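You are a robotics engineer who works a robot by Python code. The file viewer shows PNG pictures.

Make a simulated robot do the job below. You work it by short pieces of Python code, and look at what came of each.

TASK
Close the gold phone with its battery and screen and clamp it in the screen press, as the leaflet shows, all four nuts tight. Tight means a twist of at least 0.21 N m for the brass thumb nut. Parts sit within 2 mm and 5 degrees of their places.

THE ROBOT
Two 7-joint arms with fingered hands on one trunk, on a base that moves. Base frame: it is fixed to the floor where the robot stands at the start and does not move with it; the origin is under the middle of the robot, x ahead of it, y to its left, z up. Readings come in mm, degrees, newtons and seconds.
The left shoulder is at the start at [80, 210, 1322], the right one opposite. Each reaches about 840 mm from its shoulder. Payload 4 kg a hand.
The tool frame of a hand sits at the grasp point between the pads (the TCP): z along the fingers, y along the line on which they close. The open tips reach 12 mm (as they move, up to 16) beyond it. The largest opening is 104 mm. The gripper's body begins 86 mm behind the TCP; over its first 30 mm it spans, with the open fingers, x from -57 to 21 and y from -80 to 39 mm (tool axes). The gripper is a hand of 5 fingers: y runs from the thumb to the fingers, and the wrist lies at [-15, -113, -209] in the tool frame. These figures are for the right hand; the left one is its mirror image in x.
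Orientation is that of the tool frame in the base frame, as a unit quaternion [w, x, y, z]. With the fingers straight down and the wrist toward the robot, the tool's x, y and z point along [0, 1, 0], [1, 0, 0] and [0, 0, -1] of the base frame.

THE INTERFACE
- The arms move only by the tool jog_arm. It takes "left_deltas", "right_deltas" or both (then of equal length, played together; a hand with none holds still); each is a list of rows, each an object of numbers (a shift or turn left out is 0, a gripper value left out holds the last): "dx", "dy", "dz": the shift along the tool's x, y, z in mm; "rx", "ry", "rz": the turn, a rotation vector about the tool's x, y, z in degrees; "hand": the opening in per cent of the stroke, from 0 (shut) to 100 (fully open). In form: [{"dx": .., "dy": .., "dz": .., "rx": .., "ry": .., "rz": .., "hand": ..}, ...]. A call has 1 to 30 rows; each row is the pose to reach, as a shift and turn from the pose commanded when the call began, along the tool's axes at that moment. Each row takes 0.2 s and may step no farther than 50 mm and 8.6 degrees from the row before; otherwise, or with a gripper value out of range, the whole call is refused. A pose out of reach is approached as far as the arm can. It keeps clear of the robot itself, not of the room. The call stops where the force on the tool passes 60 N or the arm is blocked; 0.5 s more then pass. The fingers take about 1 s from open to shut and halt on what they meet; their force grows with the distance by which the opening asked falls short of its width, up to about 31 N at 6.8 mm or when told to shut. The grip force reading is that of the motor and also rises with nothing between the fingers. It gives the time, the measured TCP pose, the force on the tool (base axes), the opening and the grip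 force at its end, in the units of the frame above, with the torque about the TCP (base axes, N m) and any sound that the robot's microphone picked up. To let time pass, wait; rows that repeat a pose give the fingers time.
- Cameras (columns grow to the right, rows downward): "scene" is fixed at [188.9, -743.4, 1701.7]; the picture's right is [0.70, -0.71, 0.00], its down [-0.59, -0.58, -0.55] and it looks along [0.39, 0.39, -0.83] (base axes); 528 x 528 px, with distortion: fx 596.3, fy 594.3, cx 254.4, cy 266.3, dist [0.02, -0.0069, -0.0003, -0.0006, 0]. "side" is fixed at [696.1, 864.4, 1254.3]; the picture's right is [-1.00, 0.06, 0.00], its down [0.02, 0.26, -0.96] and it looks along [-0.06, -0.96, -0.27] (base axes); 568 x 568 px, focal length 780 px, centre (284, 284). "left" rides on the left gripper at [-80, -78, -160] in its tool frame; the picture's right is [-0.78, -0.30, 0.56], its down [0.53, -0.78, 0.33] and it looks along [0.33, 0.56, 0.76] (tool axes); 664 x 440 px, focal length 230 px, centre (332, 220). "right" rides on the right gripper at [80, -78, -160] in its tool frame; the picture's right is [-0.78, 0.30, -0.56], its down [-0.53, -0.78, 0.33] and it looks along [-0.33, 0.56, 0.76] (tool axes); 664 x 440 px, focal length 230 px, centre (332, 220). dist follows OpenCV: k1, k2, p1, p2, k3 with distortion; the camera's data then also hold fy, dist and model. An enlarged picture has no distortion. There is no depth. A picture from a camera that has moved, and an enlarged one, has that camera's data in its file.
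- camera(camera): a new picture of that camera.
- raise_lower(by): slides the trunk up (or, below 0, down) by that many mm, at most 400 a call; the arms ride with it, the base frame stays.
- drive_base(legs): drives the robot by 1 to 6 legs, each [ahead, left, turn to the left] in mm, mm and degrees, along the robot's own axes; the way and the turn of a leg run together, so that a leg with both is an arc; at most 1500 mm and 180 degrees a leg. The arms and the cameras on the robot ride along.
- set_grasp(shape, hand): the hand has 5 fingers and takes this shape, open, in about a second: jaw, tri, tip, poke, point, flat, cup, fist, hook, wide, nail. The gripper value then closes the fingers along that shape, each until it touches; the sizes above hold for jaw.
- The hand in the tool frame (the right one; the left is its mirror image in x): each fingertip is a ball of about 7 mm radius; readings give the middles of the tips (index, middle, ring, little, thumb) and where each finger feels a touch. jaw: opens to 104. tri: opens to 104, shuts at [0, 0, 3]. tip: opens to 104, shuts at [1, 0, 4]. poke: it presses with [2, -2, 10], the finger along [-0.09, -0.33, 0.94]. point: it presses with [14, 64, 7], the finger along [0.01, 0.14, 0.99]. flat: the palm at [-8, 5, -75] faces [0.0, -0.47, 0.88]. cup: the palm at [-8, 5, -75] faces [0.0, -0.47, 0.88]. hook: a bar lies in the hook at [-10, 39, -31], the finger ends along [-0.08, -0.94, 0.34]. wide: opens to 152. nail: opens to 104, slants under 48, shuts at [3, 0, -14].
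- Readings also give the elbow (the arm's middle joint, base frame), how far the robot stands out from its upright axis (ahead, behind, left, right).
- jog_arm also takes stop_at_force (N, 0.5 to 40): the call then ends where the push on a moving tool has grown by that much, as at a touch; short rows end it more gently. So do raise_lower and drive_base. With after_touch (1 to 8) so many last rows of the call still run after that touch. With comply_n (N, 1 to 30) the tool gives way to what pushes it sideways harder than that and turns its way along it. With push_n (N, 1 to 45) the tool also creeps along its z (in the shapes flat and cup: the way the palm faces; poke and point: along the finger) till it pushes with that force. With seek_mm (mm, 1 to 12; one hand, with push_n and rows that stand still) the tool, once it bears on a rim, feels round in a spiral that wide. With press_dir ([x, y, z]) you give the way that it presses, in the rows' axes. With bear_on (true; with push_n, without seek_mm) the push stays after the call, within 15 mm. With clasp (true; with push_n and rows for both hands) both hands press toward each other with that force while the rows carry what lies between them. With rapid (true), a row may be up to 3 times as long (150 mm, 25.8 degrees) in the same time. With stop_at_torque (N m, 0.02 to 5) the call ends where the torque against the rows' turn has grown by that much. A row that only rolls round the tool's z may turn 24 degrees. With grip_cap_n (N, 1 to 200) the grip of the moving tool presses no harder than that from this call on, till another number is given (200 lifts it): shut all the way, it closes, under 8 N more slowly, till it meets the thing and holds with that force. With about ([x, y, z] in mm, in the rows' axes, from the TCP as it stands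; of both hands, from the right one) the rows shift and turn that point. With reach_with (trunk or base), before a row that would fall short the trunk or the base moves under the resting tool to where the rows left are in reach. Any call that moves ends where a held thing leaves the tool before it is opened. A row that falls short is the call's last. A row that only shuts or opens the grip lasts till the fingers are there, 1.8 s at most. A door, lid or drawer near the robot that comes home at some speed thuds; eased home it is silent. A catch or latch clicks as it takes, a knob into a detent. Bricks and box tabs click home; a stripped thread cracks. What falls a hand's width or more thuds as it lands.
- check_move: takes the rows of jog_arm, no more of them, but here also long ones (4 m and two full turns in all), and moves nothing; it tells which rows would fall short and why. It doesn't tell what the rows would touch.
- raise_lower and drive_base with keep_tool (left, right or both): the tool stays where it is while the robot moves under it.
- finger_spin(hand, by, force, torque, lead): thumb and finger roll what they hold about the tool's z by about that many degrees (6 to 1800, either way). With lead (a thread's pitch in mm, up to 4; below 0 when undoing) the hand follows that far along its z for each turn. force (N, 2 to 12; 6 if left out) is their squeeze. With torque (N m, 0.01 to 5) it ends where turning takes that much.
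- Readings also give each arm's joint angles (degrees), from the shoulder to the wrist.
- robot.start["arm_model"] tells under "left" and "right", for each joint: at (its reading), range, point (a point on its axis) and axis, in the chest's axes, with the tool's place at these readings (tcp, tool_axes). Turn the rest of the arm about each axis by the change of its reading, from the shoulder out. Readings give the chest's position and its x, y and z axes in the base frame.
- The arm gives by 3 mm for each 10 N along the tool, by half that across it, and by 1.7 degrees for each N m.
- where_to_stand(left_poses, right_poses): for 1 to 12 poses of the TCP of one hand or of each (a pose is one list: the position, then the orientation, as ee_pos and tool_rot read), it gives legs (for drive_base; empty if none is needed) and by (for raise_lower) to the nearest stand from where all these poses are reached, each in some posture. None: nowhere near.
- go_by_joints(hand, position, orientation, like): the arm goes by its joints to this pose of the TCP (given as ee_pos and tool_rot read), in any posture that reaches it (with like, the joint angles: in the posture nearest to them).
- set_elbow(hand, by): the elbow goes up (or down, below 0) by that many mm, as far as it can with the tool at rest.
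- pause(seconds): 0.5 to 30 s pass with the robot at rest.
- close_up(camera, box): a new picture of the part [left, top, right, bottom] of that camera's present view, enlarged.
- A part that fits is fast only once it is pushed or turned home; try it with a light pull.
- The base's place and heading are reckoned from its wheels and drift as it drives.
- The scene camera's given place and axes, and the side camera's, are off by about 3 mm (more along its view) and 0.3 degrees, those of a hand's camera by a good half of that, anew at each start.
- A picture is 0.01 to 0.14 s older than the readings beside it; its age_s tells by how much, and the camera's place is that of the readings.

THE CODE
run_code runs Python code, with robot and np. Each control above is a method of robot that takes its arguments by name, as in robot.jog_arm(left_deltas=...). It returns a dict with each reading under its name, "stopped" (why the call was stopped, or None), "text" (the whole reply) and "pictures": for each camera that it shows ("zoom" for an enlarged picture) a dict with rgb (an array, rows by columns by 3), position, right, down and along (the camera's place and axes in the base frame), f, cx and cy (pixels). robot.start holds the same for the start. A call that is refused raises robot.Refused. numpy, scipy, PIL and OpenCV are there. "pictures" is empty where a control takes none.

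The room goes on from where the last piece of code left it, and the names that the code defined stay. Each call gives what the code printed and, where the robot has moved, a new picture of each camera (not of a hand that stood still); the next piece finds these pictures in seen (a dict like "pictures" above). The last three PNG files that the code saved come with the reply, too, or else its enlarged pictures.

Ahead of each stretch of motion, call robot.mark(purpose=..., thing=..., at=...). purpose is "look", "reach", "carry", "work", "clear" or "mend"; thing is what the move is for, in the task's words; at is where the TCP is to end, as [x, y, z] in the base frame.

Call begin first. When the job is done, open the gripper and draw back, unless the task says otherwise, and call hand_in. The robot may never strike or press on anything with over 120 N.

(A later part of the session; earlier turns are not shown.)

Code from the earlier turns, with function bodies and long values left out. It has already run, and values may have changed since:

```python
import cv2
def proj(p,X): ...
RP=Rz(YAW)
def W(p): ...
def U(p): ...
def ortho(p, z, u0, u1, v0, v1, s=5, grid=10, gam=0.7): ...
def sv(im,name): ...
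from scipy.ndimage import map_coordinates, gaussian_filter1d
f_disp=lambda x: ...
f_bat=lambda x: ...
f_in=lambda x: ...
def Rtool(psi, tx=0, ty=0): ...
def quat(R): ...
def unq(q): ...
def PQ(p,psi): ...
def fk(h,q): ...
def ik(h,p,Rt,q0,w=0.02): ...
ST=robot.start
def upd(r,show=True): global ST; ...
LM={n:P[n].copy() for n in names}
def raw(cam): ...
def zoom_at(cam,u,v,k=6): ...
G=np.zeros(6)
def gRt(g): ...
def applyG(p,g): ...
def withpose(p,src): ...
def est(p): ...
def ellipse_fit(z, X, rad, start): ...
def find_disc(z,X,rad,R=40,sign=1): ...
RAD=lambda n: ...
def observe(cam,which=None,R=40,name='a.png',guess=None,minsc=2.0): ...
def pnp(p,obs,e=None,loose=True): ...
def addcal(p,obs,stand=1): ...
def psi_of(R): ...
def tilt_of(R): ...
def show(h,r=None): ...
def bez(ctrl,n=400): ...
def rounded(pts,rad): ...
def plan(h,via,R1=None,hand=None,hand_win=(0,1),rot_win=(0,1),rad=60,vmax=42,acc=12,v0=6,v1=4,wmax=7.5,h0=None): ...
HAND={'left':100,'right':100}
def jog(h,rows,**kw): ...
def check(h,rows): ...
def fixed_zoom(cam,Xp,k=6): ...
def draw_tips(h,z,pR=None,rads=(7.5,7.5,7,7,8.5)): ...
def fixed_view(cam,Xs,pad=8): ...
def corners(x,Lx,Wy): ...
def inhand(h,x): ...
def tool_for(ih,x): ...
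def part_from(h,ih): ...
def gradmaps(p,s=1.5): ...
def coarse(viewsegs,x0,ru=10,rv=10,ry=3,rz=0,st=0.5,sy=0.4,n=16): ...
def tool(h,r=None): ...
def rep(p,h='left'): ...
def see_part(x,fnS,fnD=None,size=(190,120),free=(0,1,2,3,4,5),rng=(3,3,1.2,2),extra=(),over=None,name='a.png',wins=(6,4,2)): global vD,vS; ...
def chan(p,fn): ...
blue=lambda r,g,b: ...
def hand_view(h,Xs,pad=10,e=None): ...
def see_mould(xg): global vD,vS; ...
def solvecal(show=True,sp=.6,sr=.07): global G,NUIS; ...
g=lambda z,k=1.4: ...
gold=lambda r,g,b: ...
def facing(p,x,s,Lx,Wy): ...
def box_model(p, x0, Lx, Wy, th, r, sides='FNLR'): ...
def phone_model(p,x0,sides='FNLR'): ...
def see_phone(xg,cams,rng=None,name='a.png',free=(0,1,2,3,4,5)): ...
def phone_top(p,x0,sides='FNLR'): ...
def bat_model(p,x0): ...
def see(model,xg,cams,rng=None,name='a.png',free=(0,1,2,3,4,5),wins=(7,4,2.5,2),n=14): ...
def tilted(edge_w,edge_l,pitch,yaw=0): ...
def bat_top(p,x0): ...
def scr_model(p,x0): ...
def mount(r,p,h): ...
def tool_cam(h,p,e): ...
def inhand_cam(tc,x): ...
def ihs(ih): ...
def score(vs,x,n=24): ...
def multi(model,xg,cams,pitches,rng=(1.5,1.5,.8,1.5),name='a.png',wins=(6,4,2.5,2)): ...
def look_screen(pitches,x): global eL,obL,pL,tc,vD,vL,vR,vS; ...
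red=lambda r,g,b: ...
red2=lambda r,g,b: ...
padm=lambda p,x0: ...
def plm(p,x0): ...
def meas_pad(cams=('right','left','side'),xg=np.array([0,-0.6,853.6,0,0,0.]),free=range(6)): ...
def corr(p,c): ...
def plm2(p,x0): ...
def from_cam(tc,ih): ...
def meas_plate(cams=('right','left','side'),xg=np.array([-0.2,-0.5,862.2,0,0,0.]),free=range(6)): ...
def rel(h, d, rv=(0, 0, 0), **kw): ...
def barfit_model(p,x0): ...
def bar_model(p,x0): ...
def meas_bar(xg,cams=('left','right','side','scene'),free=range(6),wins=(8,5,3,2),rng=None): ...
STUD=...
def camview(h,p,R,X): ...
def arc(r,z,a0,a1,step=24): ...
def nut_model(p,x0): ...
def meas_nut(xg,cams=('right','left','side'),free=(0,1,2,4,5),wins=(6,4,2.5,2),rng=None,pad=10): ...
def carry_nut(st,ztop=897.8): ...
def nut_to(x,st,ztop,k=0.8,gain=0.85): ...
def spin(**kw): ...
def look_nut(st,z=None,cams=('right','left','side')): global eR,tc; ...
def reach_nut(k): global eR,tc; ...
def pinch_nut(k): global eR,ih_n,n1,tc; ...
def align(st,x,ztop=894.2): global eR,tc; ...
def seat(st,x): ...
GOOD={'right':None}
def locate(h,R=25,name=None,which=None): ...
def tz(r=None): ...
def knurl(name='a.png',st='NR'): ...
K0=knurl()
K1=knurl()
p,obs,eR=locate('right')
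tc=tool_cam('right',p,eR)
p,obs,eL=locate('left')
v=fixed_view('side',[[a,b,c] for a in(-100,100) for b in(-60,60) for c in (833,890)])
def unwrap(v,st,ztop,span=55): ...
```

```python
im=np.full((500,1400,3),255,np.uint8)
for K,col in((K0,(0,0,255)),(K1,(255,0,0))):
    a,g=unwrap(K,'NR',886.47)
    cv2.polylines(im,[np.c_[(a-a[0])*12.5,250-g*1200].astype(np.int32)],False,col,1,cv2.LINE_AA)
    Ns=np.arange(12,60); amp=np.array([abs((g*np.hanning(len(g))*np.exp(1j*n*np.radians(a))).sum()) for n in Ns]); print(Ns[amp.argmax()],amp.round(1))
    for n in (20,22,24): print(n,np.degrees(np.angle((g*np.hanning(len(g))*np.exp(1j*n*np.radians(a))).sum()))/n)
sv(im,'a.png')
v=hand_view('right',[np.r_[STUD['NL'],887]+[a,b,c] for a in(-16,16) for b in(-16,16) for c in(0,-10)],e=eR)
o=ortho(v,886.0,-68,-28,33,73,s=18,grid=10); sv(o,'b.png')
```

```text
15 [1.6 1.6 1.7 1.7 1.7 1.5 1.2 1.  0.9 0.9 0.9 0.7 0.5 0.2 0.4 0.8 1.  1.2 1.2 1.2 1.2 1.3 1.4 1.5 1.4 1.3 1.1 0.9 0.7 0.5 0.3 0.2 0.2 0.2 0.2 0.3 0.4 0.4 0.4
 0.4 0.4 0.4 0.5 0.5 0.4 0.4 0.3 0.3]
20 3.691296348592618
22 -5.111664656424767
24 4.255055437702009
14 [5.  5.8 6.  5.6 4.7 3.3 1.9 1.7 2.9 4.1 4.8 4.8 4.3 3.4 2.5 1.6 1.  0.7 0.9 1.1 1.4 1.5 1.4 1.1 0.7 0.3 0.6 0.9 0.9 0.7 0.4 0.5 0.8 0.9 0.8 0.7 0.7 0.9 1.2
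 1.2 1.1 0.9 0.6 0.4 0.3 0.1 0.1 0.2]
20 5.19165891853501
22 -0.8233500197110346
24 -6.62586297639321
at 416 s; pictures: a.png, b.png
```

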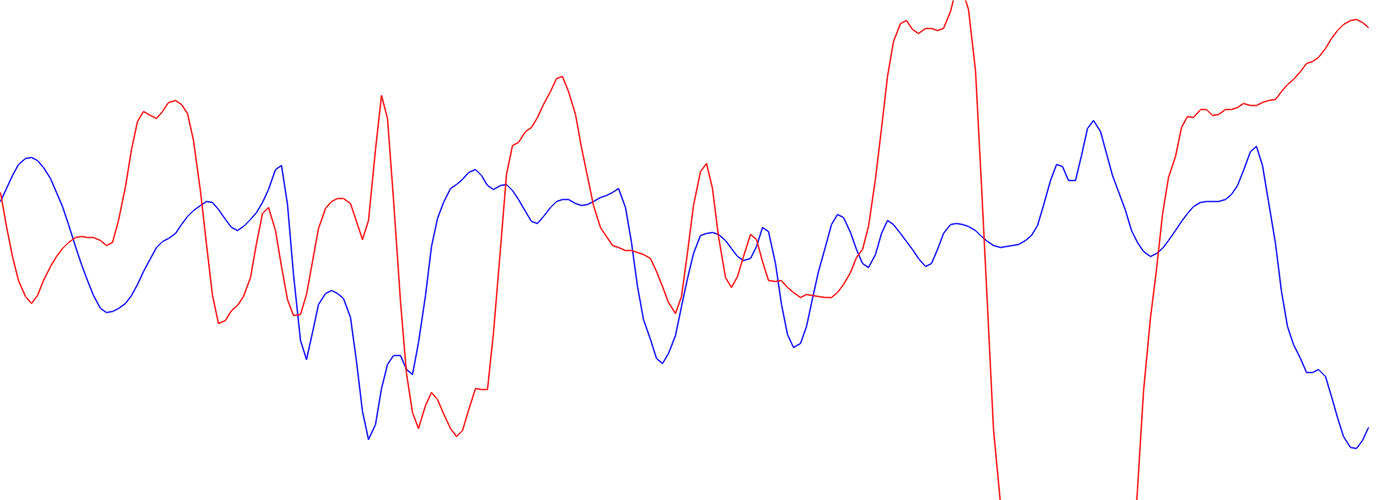

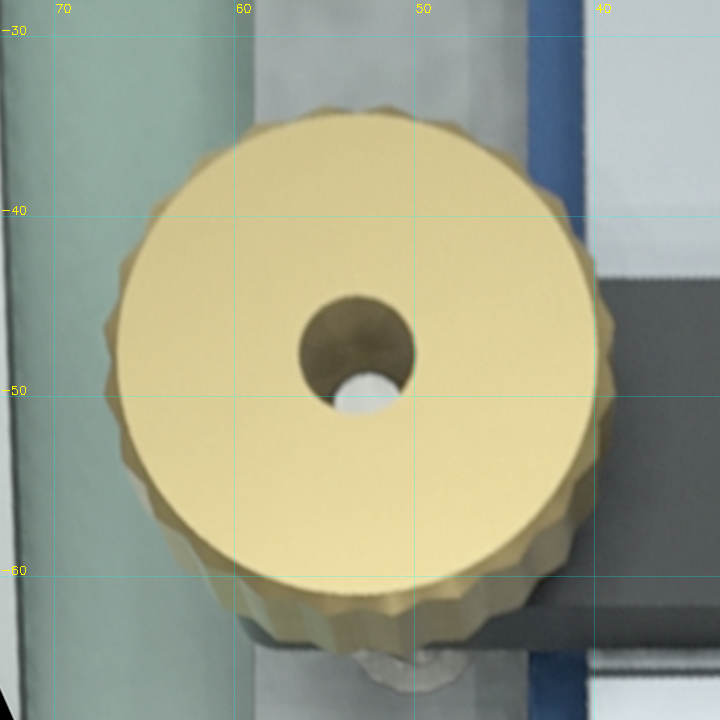

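```python
def feel(n=4):
    F=[];Tq=[];tips=[]
    for i in range(n):
        r=upd(robot.pause(seconds=0.5)); F.append(r['right_mean force']); Tq.append(r['right_wrist_torque']); tips.append(r['right_fingertips'])
    Rg_,t=gRt(G); M=RP.T@Rg_
    print('F',M@np.mean(F,0),'T',M@np.mean(Tq,0),'Tz',[t[2] for t in Tq],'tips',np.mean(tips,0)[[0,4]].round(1).tolist(),'grip',r['right_grasp_force'],r.get('right_touch'))
    return np.mean(Tq,0)[2]
feel(3)
```

```text
F [-0.64 -1.73 -0.07] T [-0.04  0.    0.13] Tz [0.19, 0.05, 0.16] tips [[1.8, 17.2, 4.4], [1.9, -18.8, 2.8]] grip 23.4 [[-0.3, 12.7, 4.1], None, None, None, [1.9, -14.4, 3.1]]
at 418 s; pictures: scene, side
```

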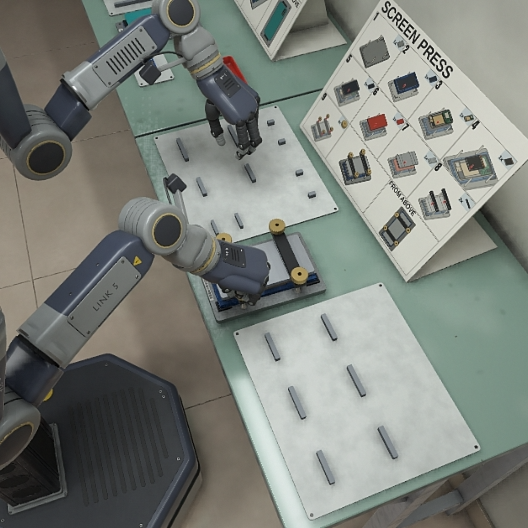

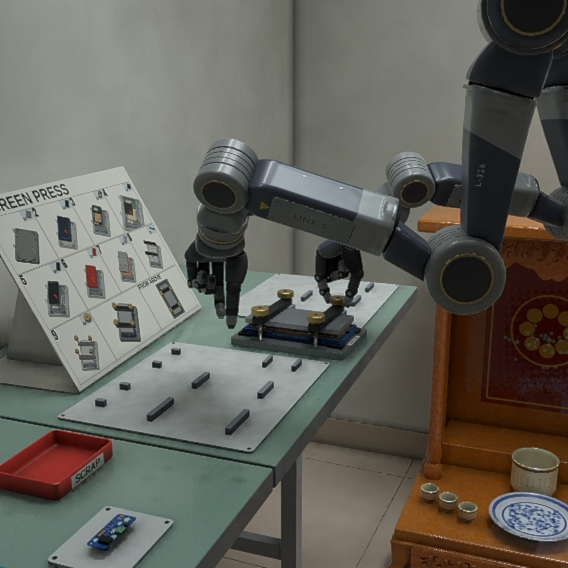

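```python
NZ={'NL':886.97,'FL':886.9,'NR':886.45,'FR':887.07}
NAME={'FR':'N5','FL':'N6','NL':'N7','NR':'N8'}
LM['N8']=W(np.r_[-48.05,-53.0,886.45])
GOODS={'NR':['TL_fr','TL_nr','TR_nl','N6','N7','N8'],'FL':['TL_nr','TR_fl','N5','N6','N7','N8'],'NL':['TL_fl','TL_nl','TL_nr','N7','N8'],'FR':['TL_fr','TL_nr','TR_nl','N5','N6','N7','N8']}
def goto_nut(st,psi=45,first=None):
    global eR,tc
    p0,R0=tool('right'); Rg=Rtool(psi,-0.5,0)
    pg=np.r_[(np.r_[STUD[st],0]-Rg@np.array([0.2,0.4,0]))[:2],NZ[st]-0.6]
    robot.mark(purpose='reach',thing='brass thumb nut',at=rep(pg,'right'))
    if first: jog('right',[{'hand':first}]); 
    p0=tc[0]; q0,_=tool('right'); off=q0-p0
    HAND['right']=38
    via=[np.r_[q0[:2],912],np.r_[pg[:2]+off[:2],912],pg+off]
    rows=plan('right',via,Rg,hand=40,hand_win=(0,0.08),rot_win=(0.1,0.85),rad=25,vmax=30,acc=8,v0=5,v1=3,wmax=8); print(len(rows))
    r=jog('right',rows)
    GOOD['right']=GOODS[st]
    p,obs,eR=locate('right'); tc=tool_cam('right',p,eR); print(tc[0], psi_of(tc[1]), tilt_of(tc[1]),'off',tc[0]-pg)
    return pg,Rg
pg,Rg=goto_nut('FL',first=36)
n=meas_nut(np.r_[STUD['FL'],886.9,0,0,0])
```

```text
right t 419.4 tcp [-47.4  -53.07 885.51] psi -12.58 tilt [0.8 0.1] F [ 0.04 -0.76 -0.6 ] T [ 0.01  0.   -0.01] gap 38.2 grip 0.0 stop None
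   tips [[0.5, 25.6, 3.2], [-8.8, -3.6, -47.8], [-25.1, -7.3, -57.9], [-37.1, -7.8, -63.2], [0.3, -27.4, 2.1]] q [9.4, -7.5, -45.2, 104.3, -33.2, -72.9, 49.2] {}
    ["right joints allow a turn about the tool's z of: [50.0, -250.0]"]
12
right t 422.2 tcp [ 48.9   53.05 886.41] psi 44.95 tilt [0.4  0.28] F [ 0.13 -0.49 -0.5 ] T [-0.01  0.   -0.01] gap 41.6 grip 0.0 stop None
   tips [[1.4, 27.1, 4.0], [-9.3, -3.5, -46.3], [-25.6, -7.0, -54.9], [-35.6, -8.5, -61.9], [0.4, -28.8, 2.7]] q [7.5, 23.7, -47.8, 80.5, 21.0, -59.2, -6.2] {}
    ["right joints allow a turn about the tool's z of: [150.0, -110.0]"]
pnp right [ 0.8  -0.43 -0.57  0.02 -0.    0.02] sd [0.11 0.14 0.09 0.04 0.03 0.03] {'TL_nr': 0.1, 'TR_fl': 0.1, 'N5': 0.2, 'N6': 0.1, 'N7': 0.1}
[ 48.28  53.3  887.04] 44.95641290538753 [0.45 0.29] off [0.41 0.7  0.74]
nut [ 48.01  53.02 886.9    0.     0.     0.  ] [ 47.92  53.02 886.9    0.    -0.59  -0.05]
at 422 s; pictures: scene, right, side, a.png
```

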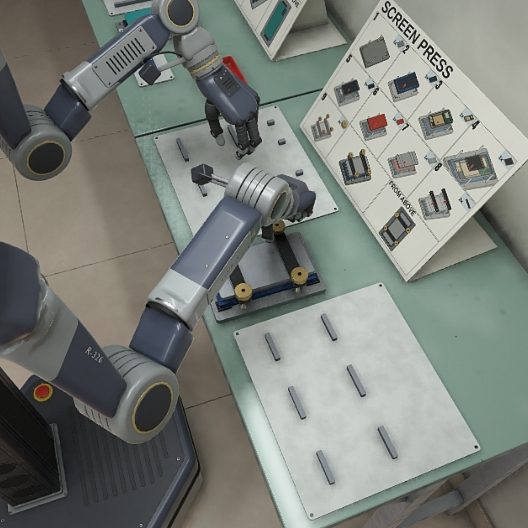

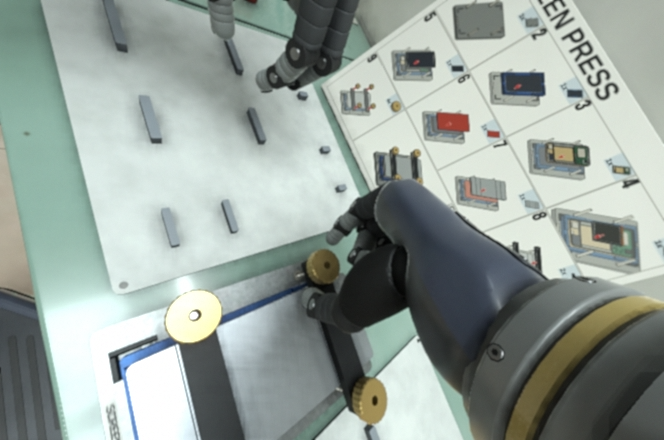

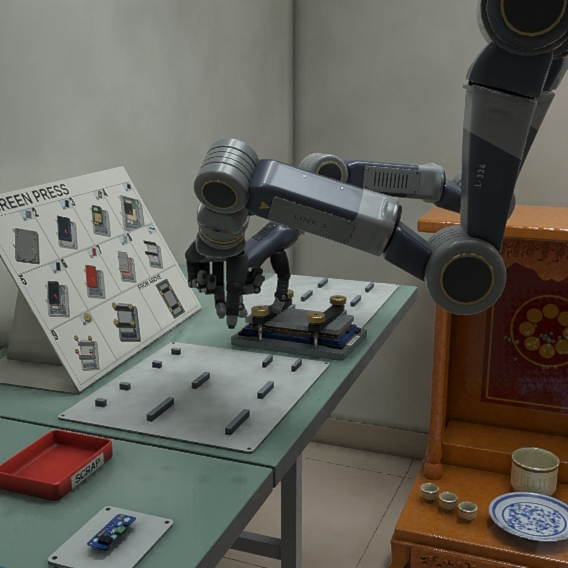

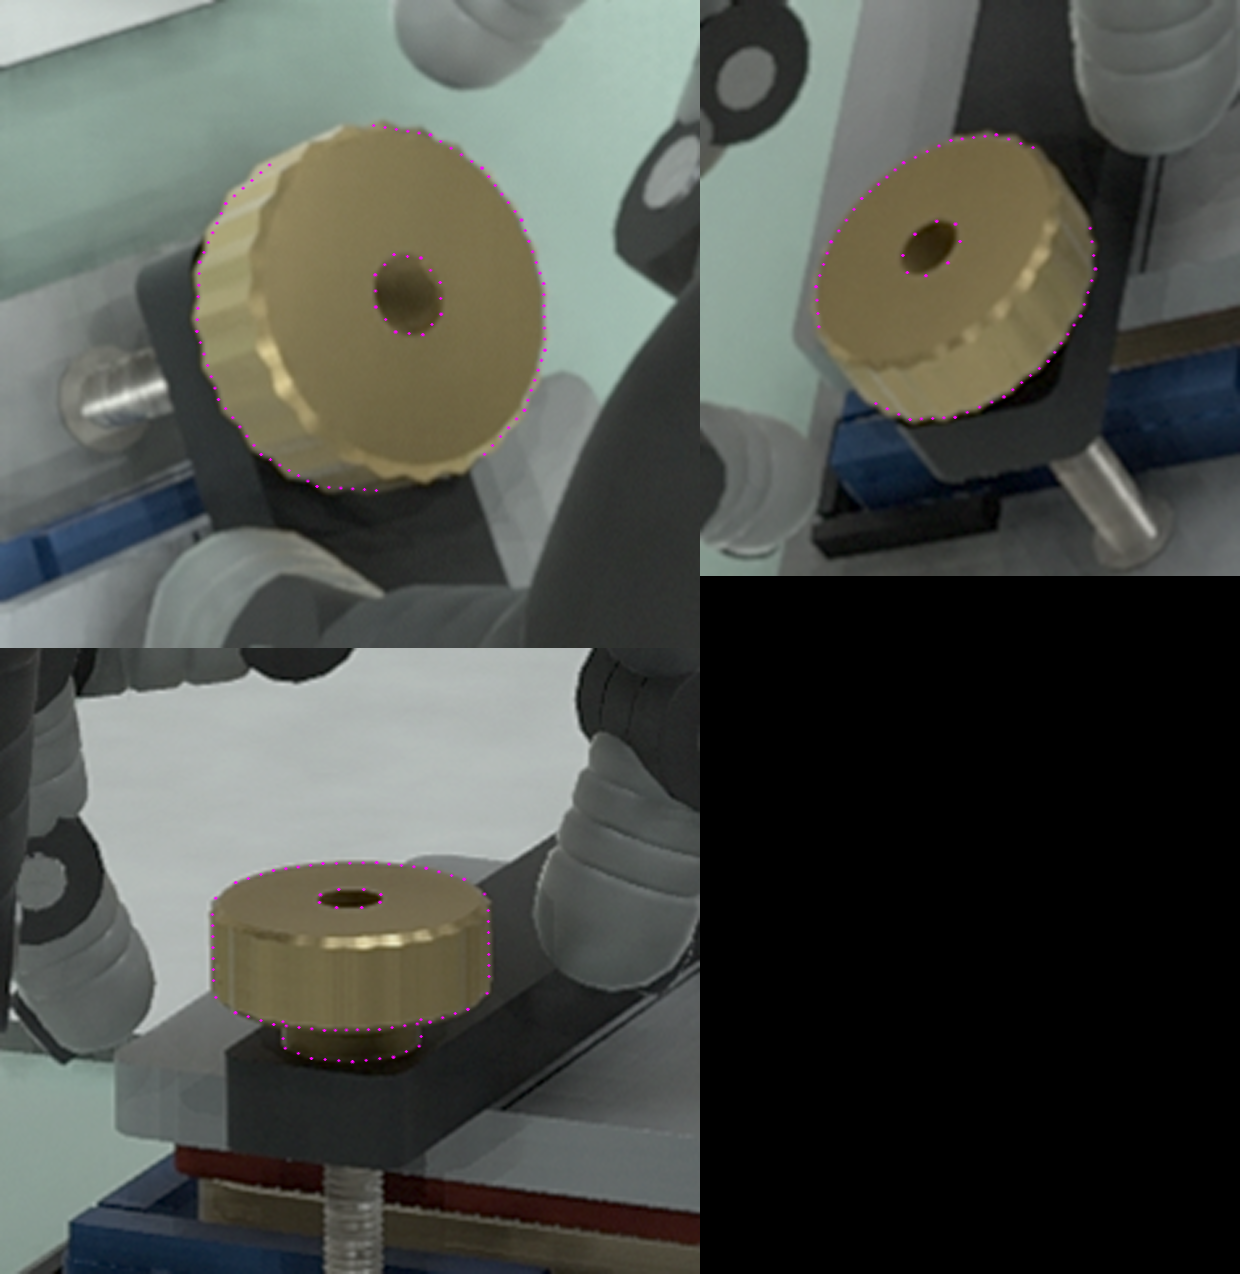

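```python
r=jog('right',[rel('right',[-0.4,-0.6,-1.0],hand=33)])
robot.mark(purpose='work',thing='brass thumb nut',at=rep(np.r_[STUD['FL'],885.6],'right'))
r=spin(by=200,force=12,torque=0.1,lead=1.0)
n=look_nut('FL',886.5)
```

```text
right t 422.8 tcp [ 48.94  53.18 884.81] psi 44.95 tilt [0.4  0.28] F [-1.3  -0.31 -0.1 ] T [0.   0.01 0.02] gap 34.7 grip 0.1 stop None
   tips [[1.0, 19.2, 3.2], [-8.8, -3.8, -48.1], [-25.0, -6.7, -55.4], [-35.8, -8.2, -63.2], [1.6, -20.9, 1.0]] q [7.5, 23.5, -47.8, 80.3, 21.0, -58.9, -6.3] {'right_touch': [[-0.4, 13.0, 2.5], None, None, None, [0.0, -15.2, 2.0]]}
    ["right joints allow a turn about the tool's z of: [150.0, -110.0]"]
right t 433.6 tcp [ 48.81  53.   884.71] psi 44.95 tilt [0.4  0.28] F [0.54 0.49 0.4 ] T [ 0.02 -0.    0.03] gap 34.1 grip 0.0 stop the twist at the wrist rose to the torque asked for
   tips [[0.4, 22.0, 4.5], [-8.7, -3.1, -51.5], [-25.1, -4.7, -59.5], [-35.8, -6.8, -65.0], [0.2, -24.0, 2.0]] q [7.6, 23.4, -47.8, 80.4, 20.9, -58.9, -6.3] {}
   dt 10.8 ['fingers rolled: 146.0', 'strokes: 4', 'stopped: the twist at the wrist rose to the torque asked for']
pnp right [-1.49 -0.32 -0.71  0.02  0.1   0.01] sd [0.14 0.16 0.12 0.05 0.03 0.03] {'TL_nr': 0.2, 'TR_fl': 0.4, 'N5': 2.1, 'N6': 0.5, 'N7': 0.0}
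[ 48.01  52.87 885.49] 44.93228704170615 [0.54 0.32]
nut [ 48.01  53.02 886.5    0.     0.     0.  ] [ 47.93  52.96 886.52   0.    -0.39  -0.2 ]
at 434 s; pictures: scene, right, side, a.png
```

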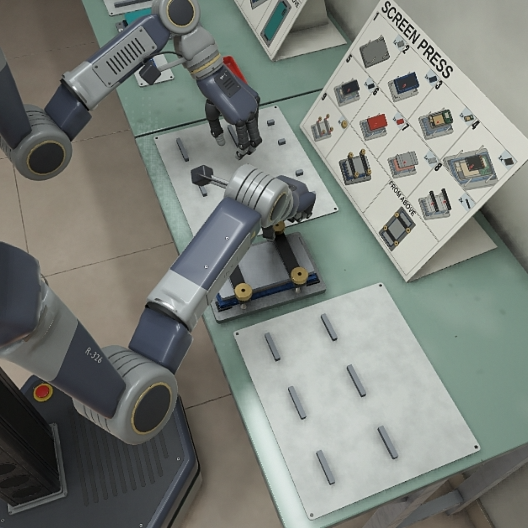

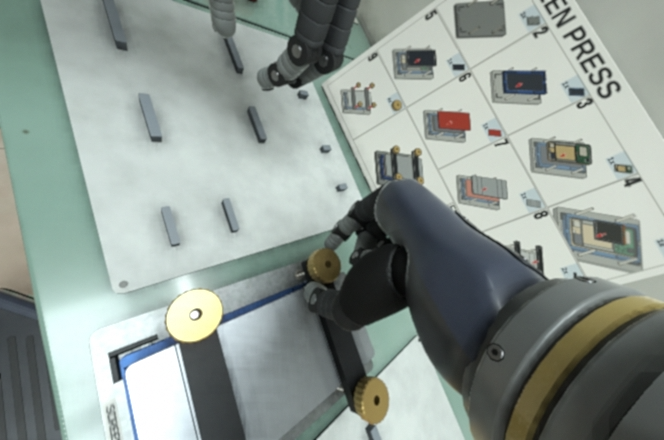

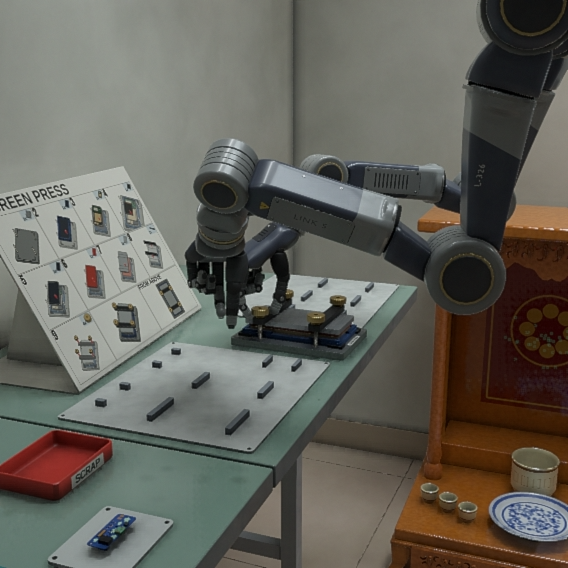

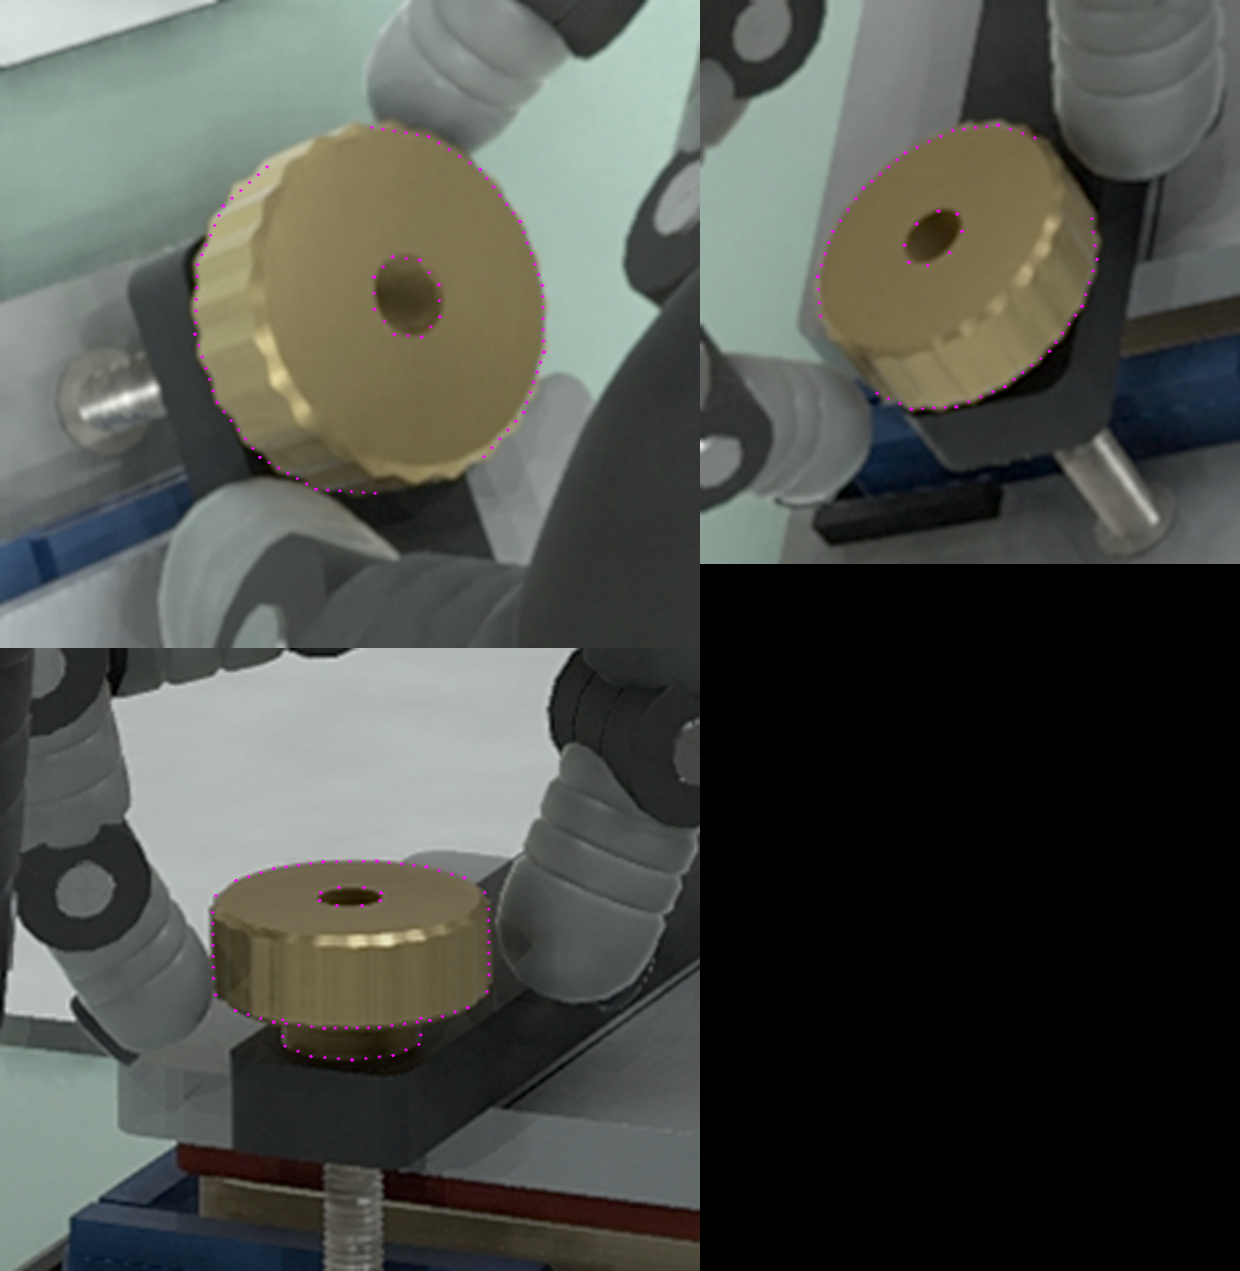

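```python
NZ['FL']=886.52; LM['N6']=W(np.r_[48.0,53.03,886.52])
def goto_nut(st,psi=45):
    global eR,tc
    Rg=Rtool(psi,-0.5,0)
    pg=np.r_[(np.r_[STUD[st],0]-Rg@np.array([0.2,0.4,0]))[:2],NZ[st]-1.0]
    robot.mark(purpose='reach',thing='brass thumb nut',at=rep(pg,'right'))
    q0,_=tool('right'); off=q0-tc[0]
    HAND['right']=38
    via=[np.r_[q0[:2],910],np.r_[pg[:2]+off[:2],910],pg+off]
    rows=plan('right',via,Rg,hand=39,hand_win=(0,0.08),rot_win=(0.1,0.85),rad=22,vmax=30,acc=8,v0=5,v1=3,wmax=8); print(len(rows))
    r=jog('right',rows)
    GOOD['right']=GOODS[st]
    p,obs,eR=locate('right'); tc=tool_cam('right',p,eR); print(tc[0], psi_of(tc[1]), tilt_of(tc[1]),'off',tc[0]-pg)
    return pg,Rg
pg,Rg=goto_nut('FR')
n=meas_nut(np.r_[STUD['FR'],887,0,0,0])
```

```text
8
right t 435.7 tcp [ 48.65 -55.22 884.81] psi 44.95 tilt [0.4  0.28] F [ 0.31  0.27 -0.1 ] T [-0.04  0.    0.01] gap 42.6 grip 0.0 stop None
   tips [[-0.1, 26.7, 3.6], [-8.0, -4.0, -47.1], [-24.8, -7.0, -54.5], [-36.4, -7.8, -62.0], [-0.4, -28.2, 1.9]] q [25.0, 15.0, -43.0, 87.8, 27.6, -65.1, -29.1] {}
    ["right joints allow a turn about the tool's z of: [200.0, -160.0]"]
pnp right [-0.01  0.78 -0.93 -0.05 -0.04 -0.1 ] sd [0.09 0.12 0.07 0.03 0.03 0.02] {'TL_fr': 0.1, 'TL_nr': 0.3, 'TR_nl': 0.3, 'N5': 0.3, 'N6': 0.2, 'N7': 0.4, 'N8': 0.3}
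[ 47.98 -53.95 885.22] 44.995352780775896 [0.43 0.33] off [ 0.08 -0.48 -0.85]
nut [ 48.04 -53.05 887.     0.     0.     0.  ] [ 47.85 -52.95 887.11   0.    -0.13  -0.01]
at 436 s; pictures: scene, right, side, a.png
```

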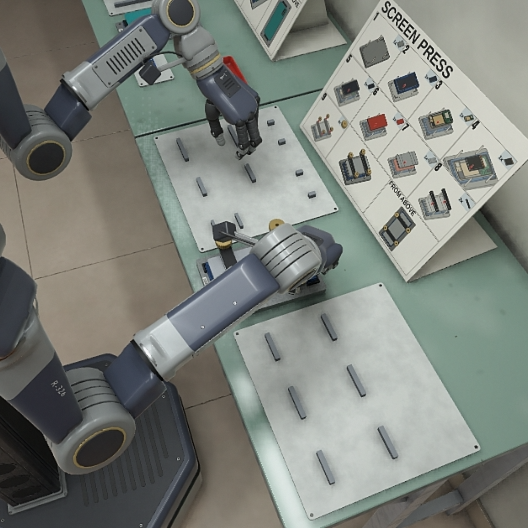

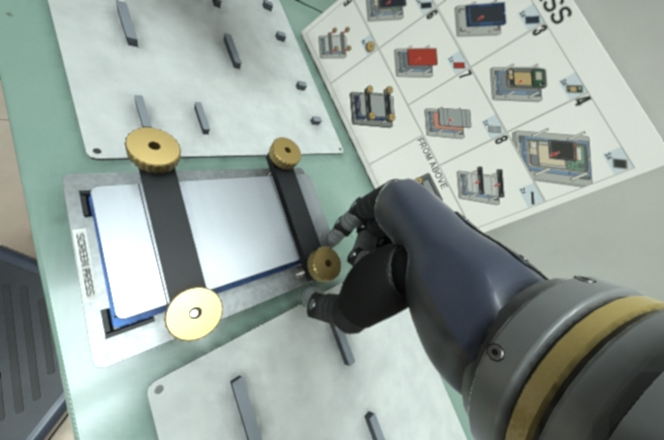

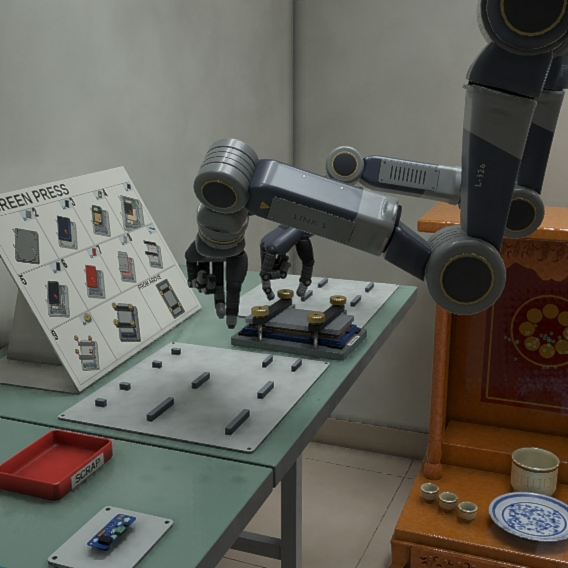

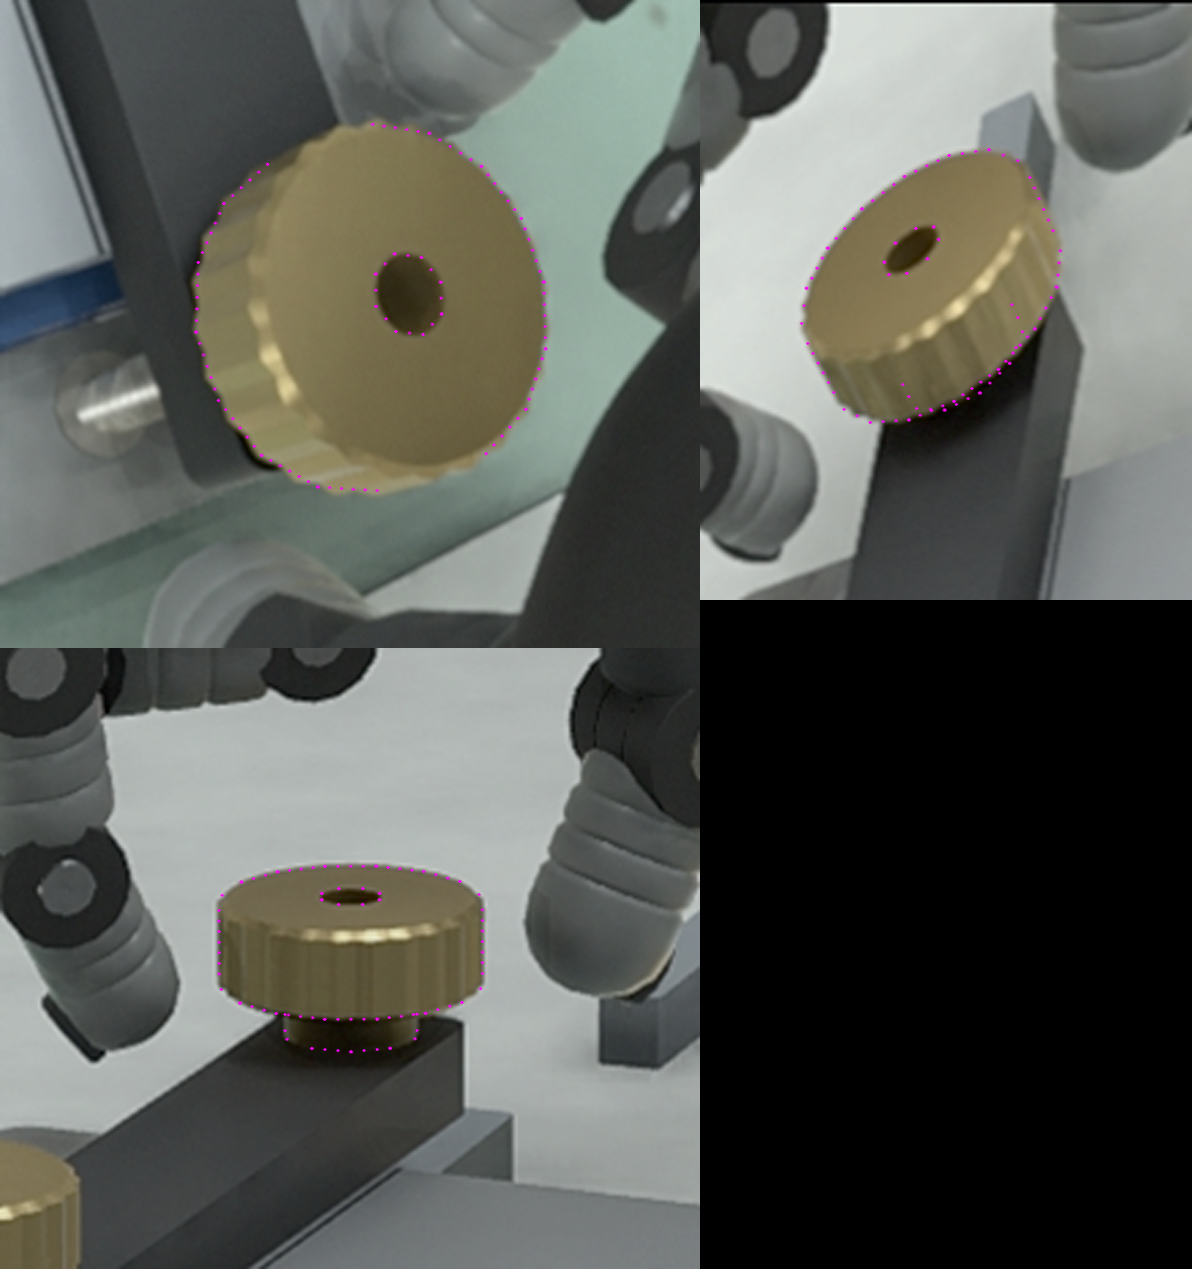

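```python
robot.mark(purpose='work',thing='brass thumb nut',at=rep(np.r_[STUD['FR'],885.2],'right'))
r=spin(by=300,force=12,torque=0.11,lead=0.3)
n=look_nut('FR',886.5)
```

```text
right t 457.1 tcp [ 48.87 -55.22 884.91] psi 44.95 tilt [0.4  0.28] F [ 0.44 -1.34 -0.5 ] T [ 0.    0.   -0.01] gap 34.7 grip 0.0 stop None
   tips [[5.6, 22.2, 3.9], [-7.6, -2.5, -51.9], [-24.6, -5.8, -57.6], [-36.9, -7.3, -64.6], [-4.8, -21.7, 1.5]] q [24.9, 15.0, -43.0, 87.8, 27.6, -65.1, -29.0] {}
   dt 21.4 ['fingers rolled: 299.0', 'strokes: 9']
pnp right [ 0.22  0.81 -0.9  -0.07 -0.01 -0.11] sd [0.1  0.14 0.08 0.03 0.03 0.03] {'TL_fr': 0.1, 'TL_nr': 0.5, 'TR_nl': 0.0, 'N5': 2.9, 'N6': 0.3, 'N7': 0.4, 'N8': 0.1}
[ 48.38 -54.08 885.47] 44.942660384002586 [0.46 0.29]
nut [ 48.04 -53.05 886.5    0.     0.     0.  ] [ 47.86 -52.97 886.3    0.    -0.34   0.21]
at 457 s; pictures: scene, right, side, a.png
```

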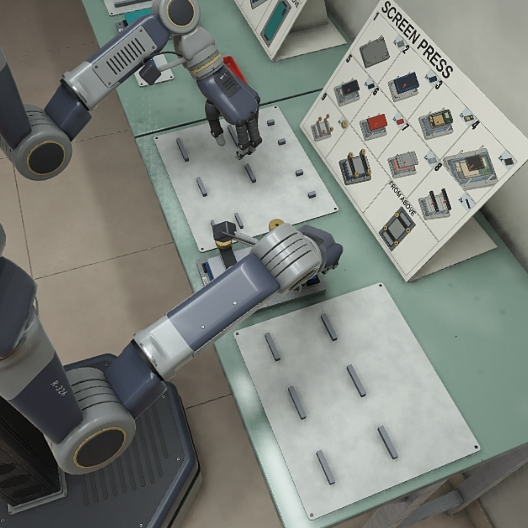

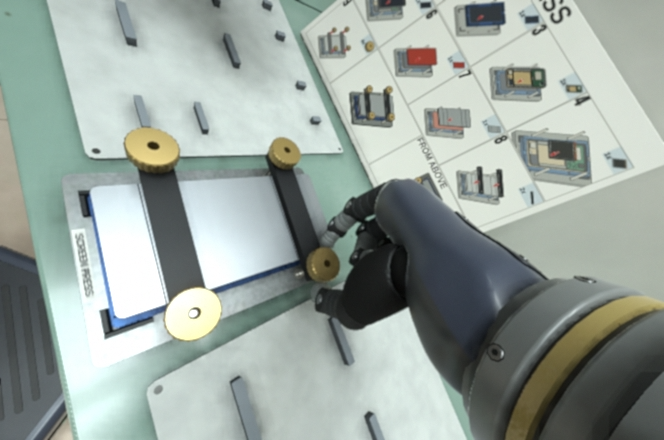

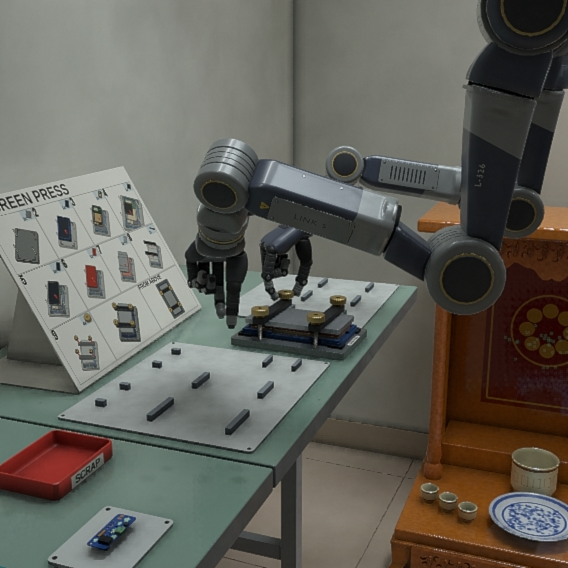

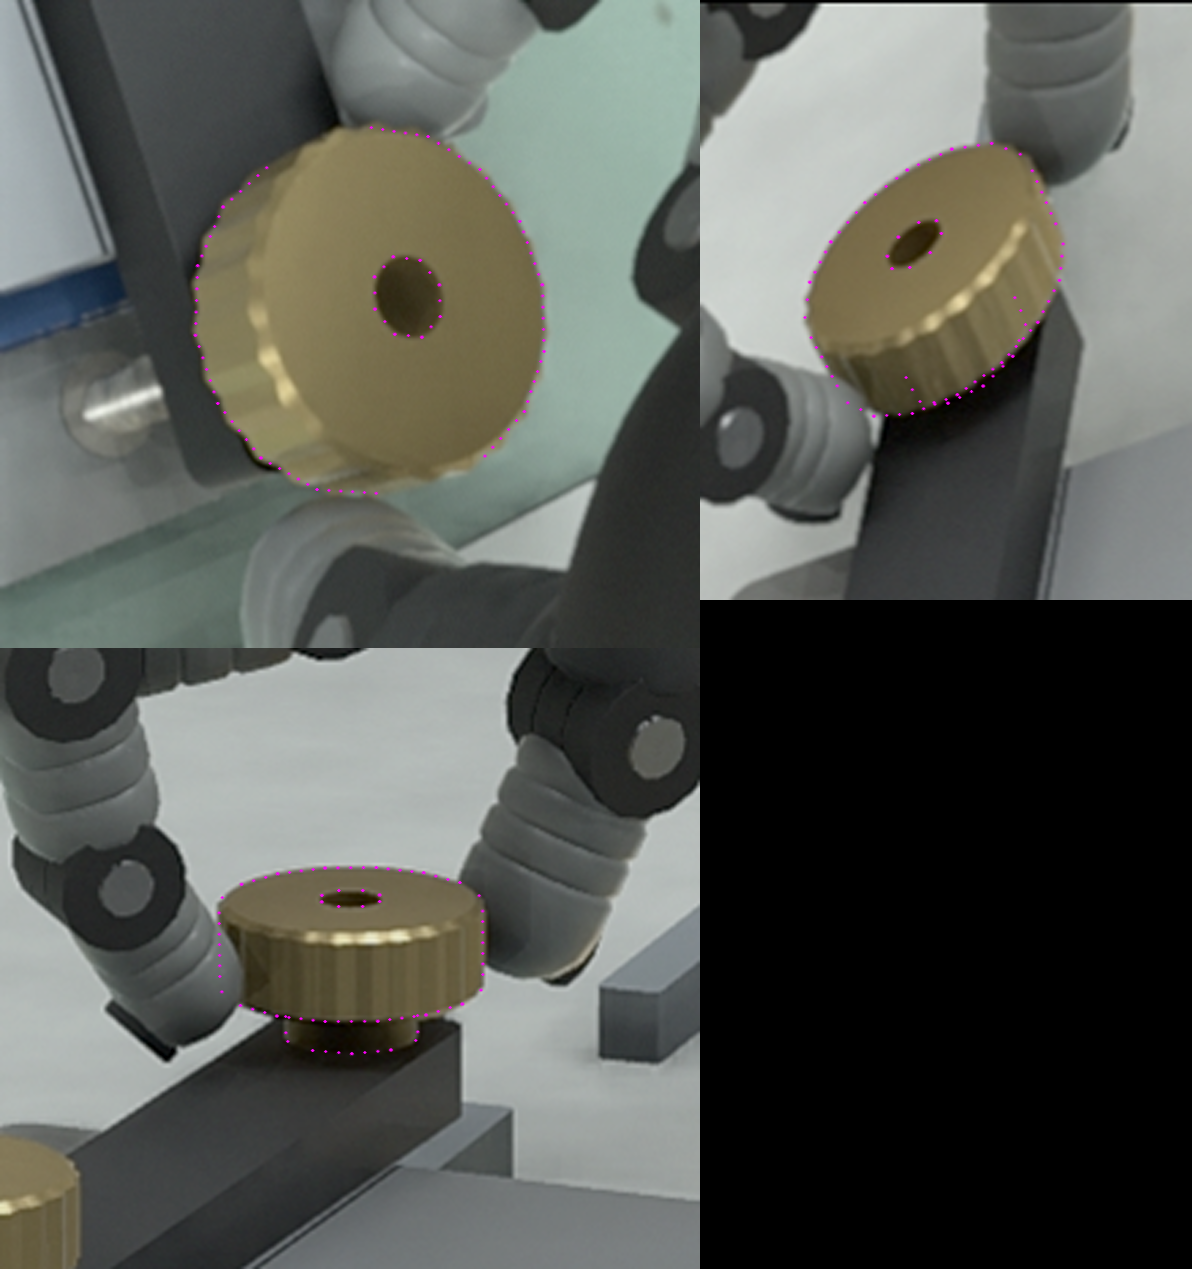

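```python
NZ['FR']=886.3; LM['N5']=W(np.r_[47.95,-53.02,886.3])
pg,Rg=goto_nut('NL')
y=meas_nut(np.r_[STUD['NL'],NZ['NL'],0,0,0],rng=(0.5,0.5,0,1.0))
```

```text
9
right t 459.3 tcp [-48.1   53.95 886.21] psi 44.89 tilt [0.47 0.74] F [-0.05 -0.58 -0.3 ] T [ 0.    0.01 -0.02] gap 39.4 grip 0.0 stop None
   tips [[-0.3, 26.7, 4.4], [-9.6, -4.2, -46.3], [-25.3, -7.3, -55.4], [-35.5, -8.1, -61.1], [0.4, -27.7, 2.7]] q [12.8, 3.5, -50.2, 97.9, 7.8, -62.5, -8.1] {}
    ["right joints allow a turn about the tool's z of: [110.0, -190.0]"]
pnp right [-0.01  0.23 -0.71 -0.05 -0.08 -0.12] sd [0.16 0.13 0.1  0.02 0.04 0.02] {'TL_fl': 0.2, 'TL_nl': 0.1, 'TL_nr': 0.1, 'N7': 0.5, 'N8': 0.4}
[-48.42  53.17 886.5 ] 44.970767655702474 [0.52 0.48] off [-0.23  0.51  0.53]
nut [-48.05  53.08 886.97   0.     0.     0.  ] [-48.24  53.05 887.05   0.    -0.54  -0.16]
at 459 s; pictures: scene, right, side, a.png
```

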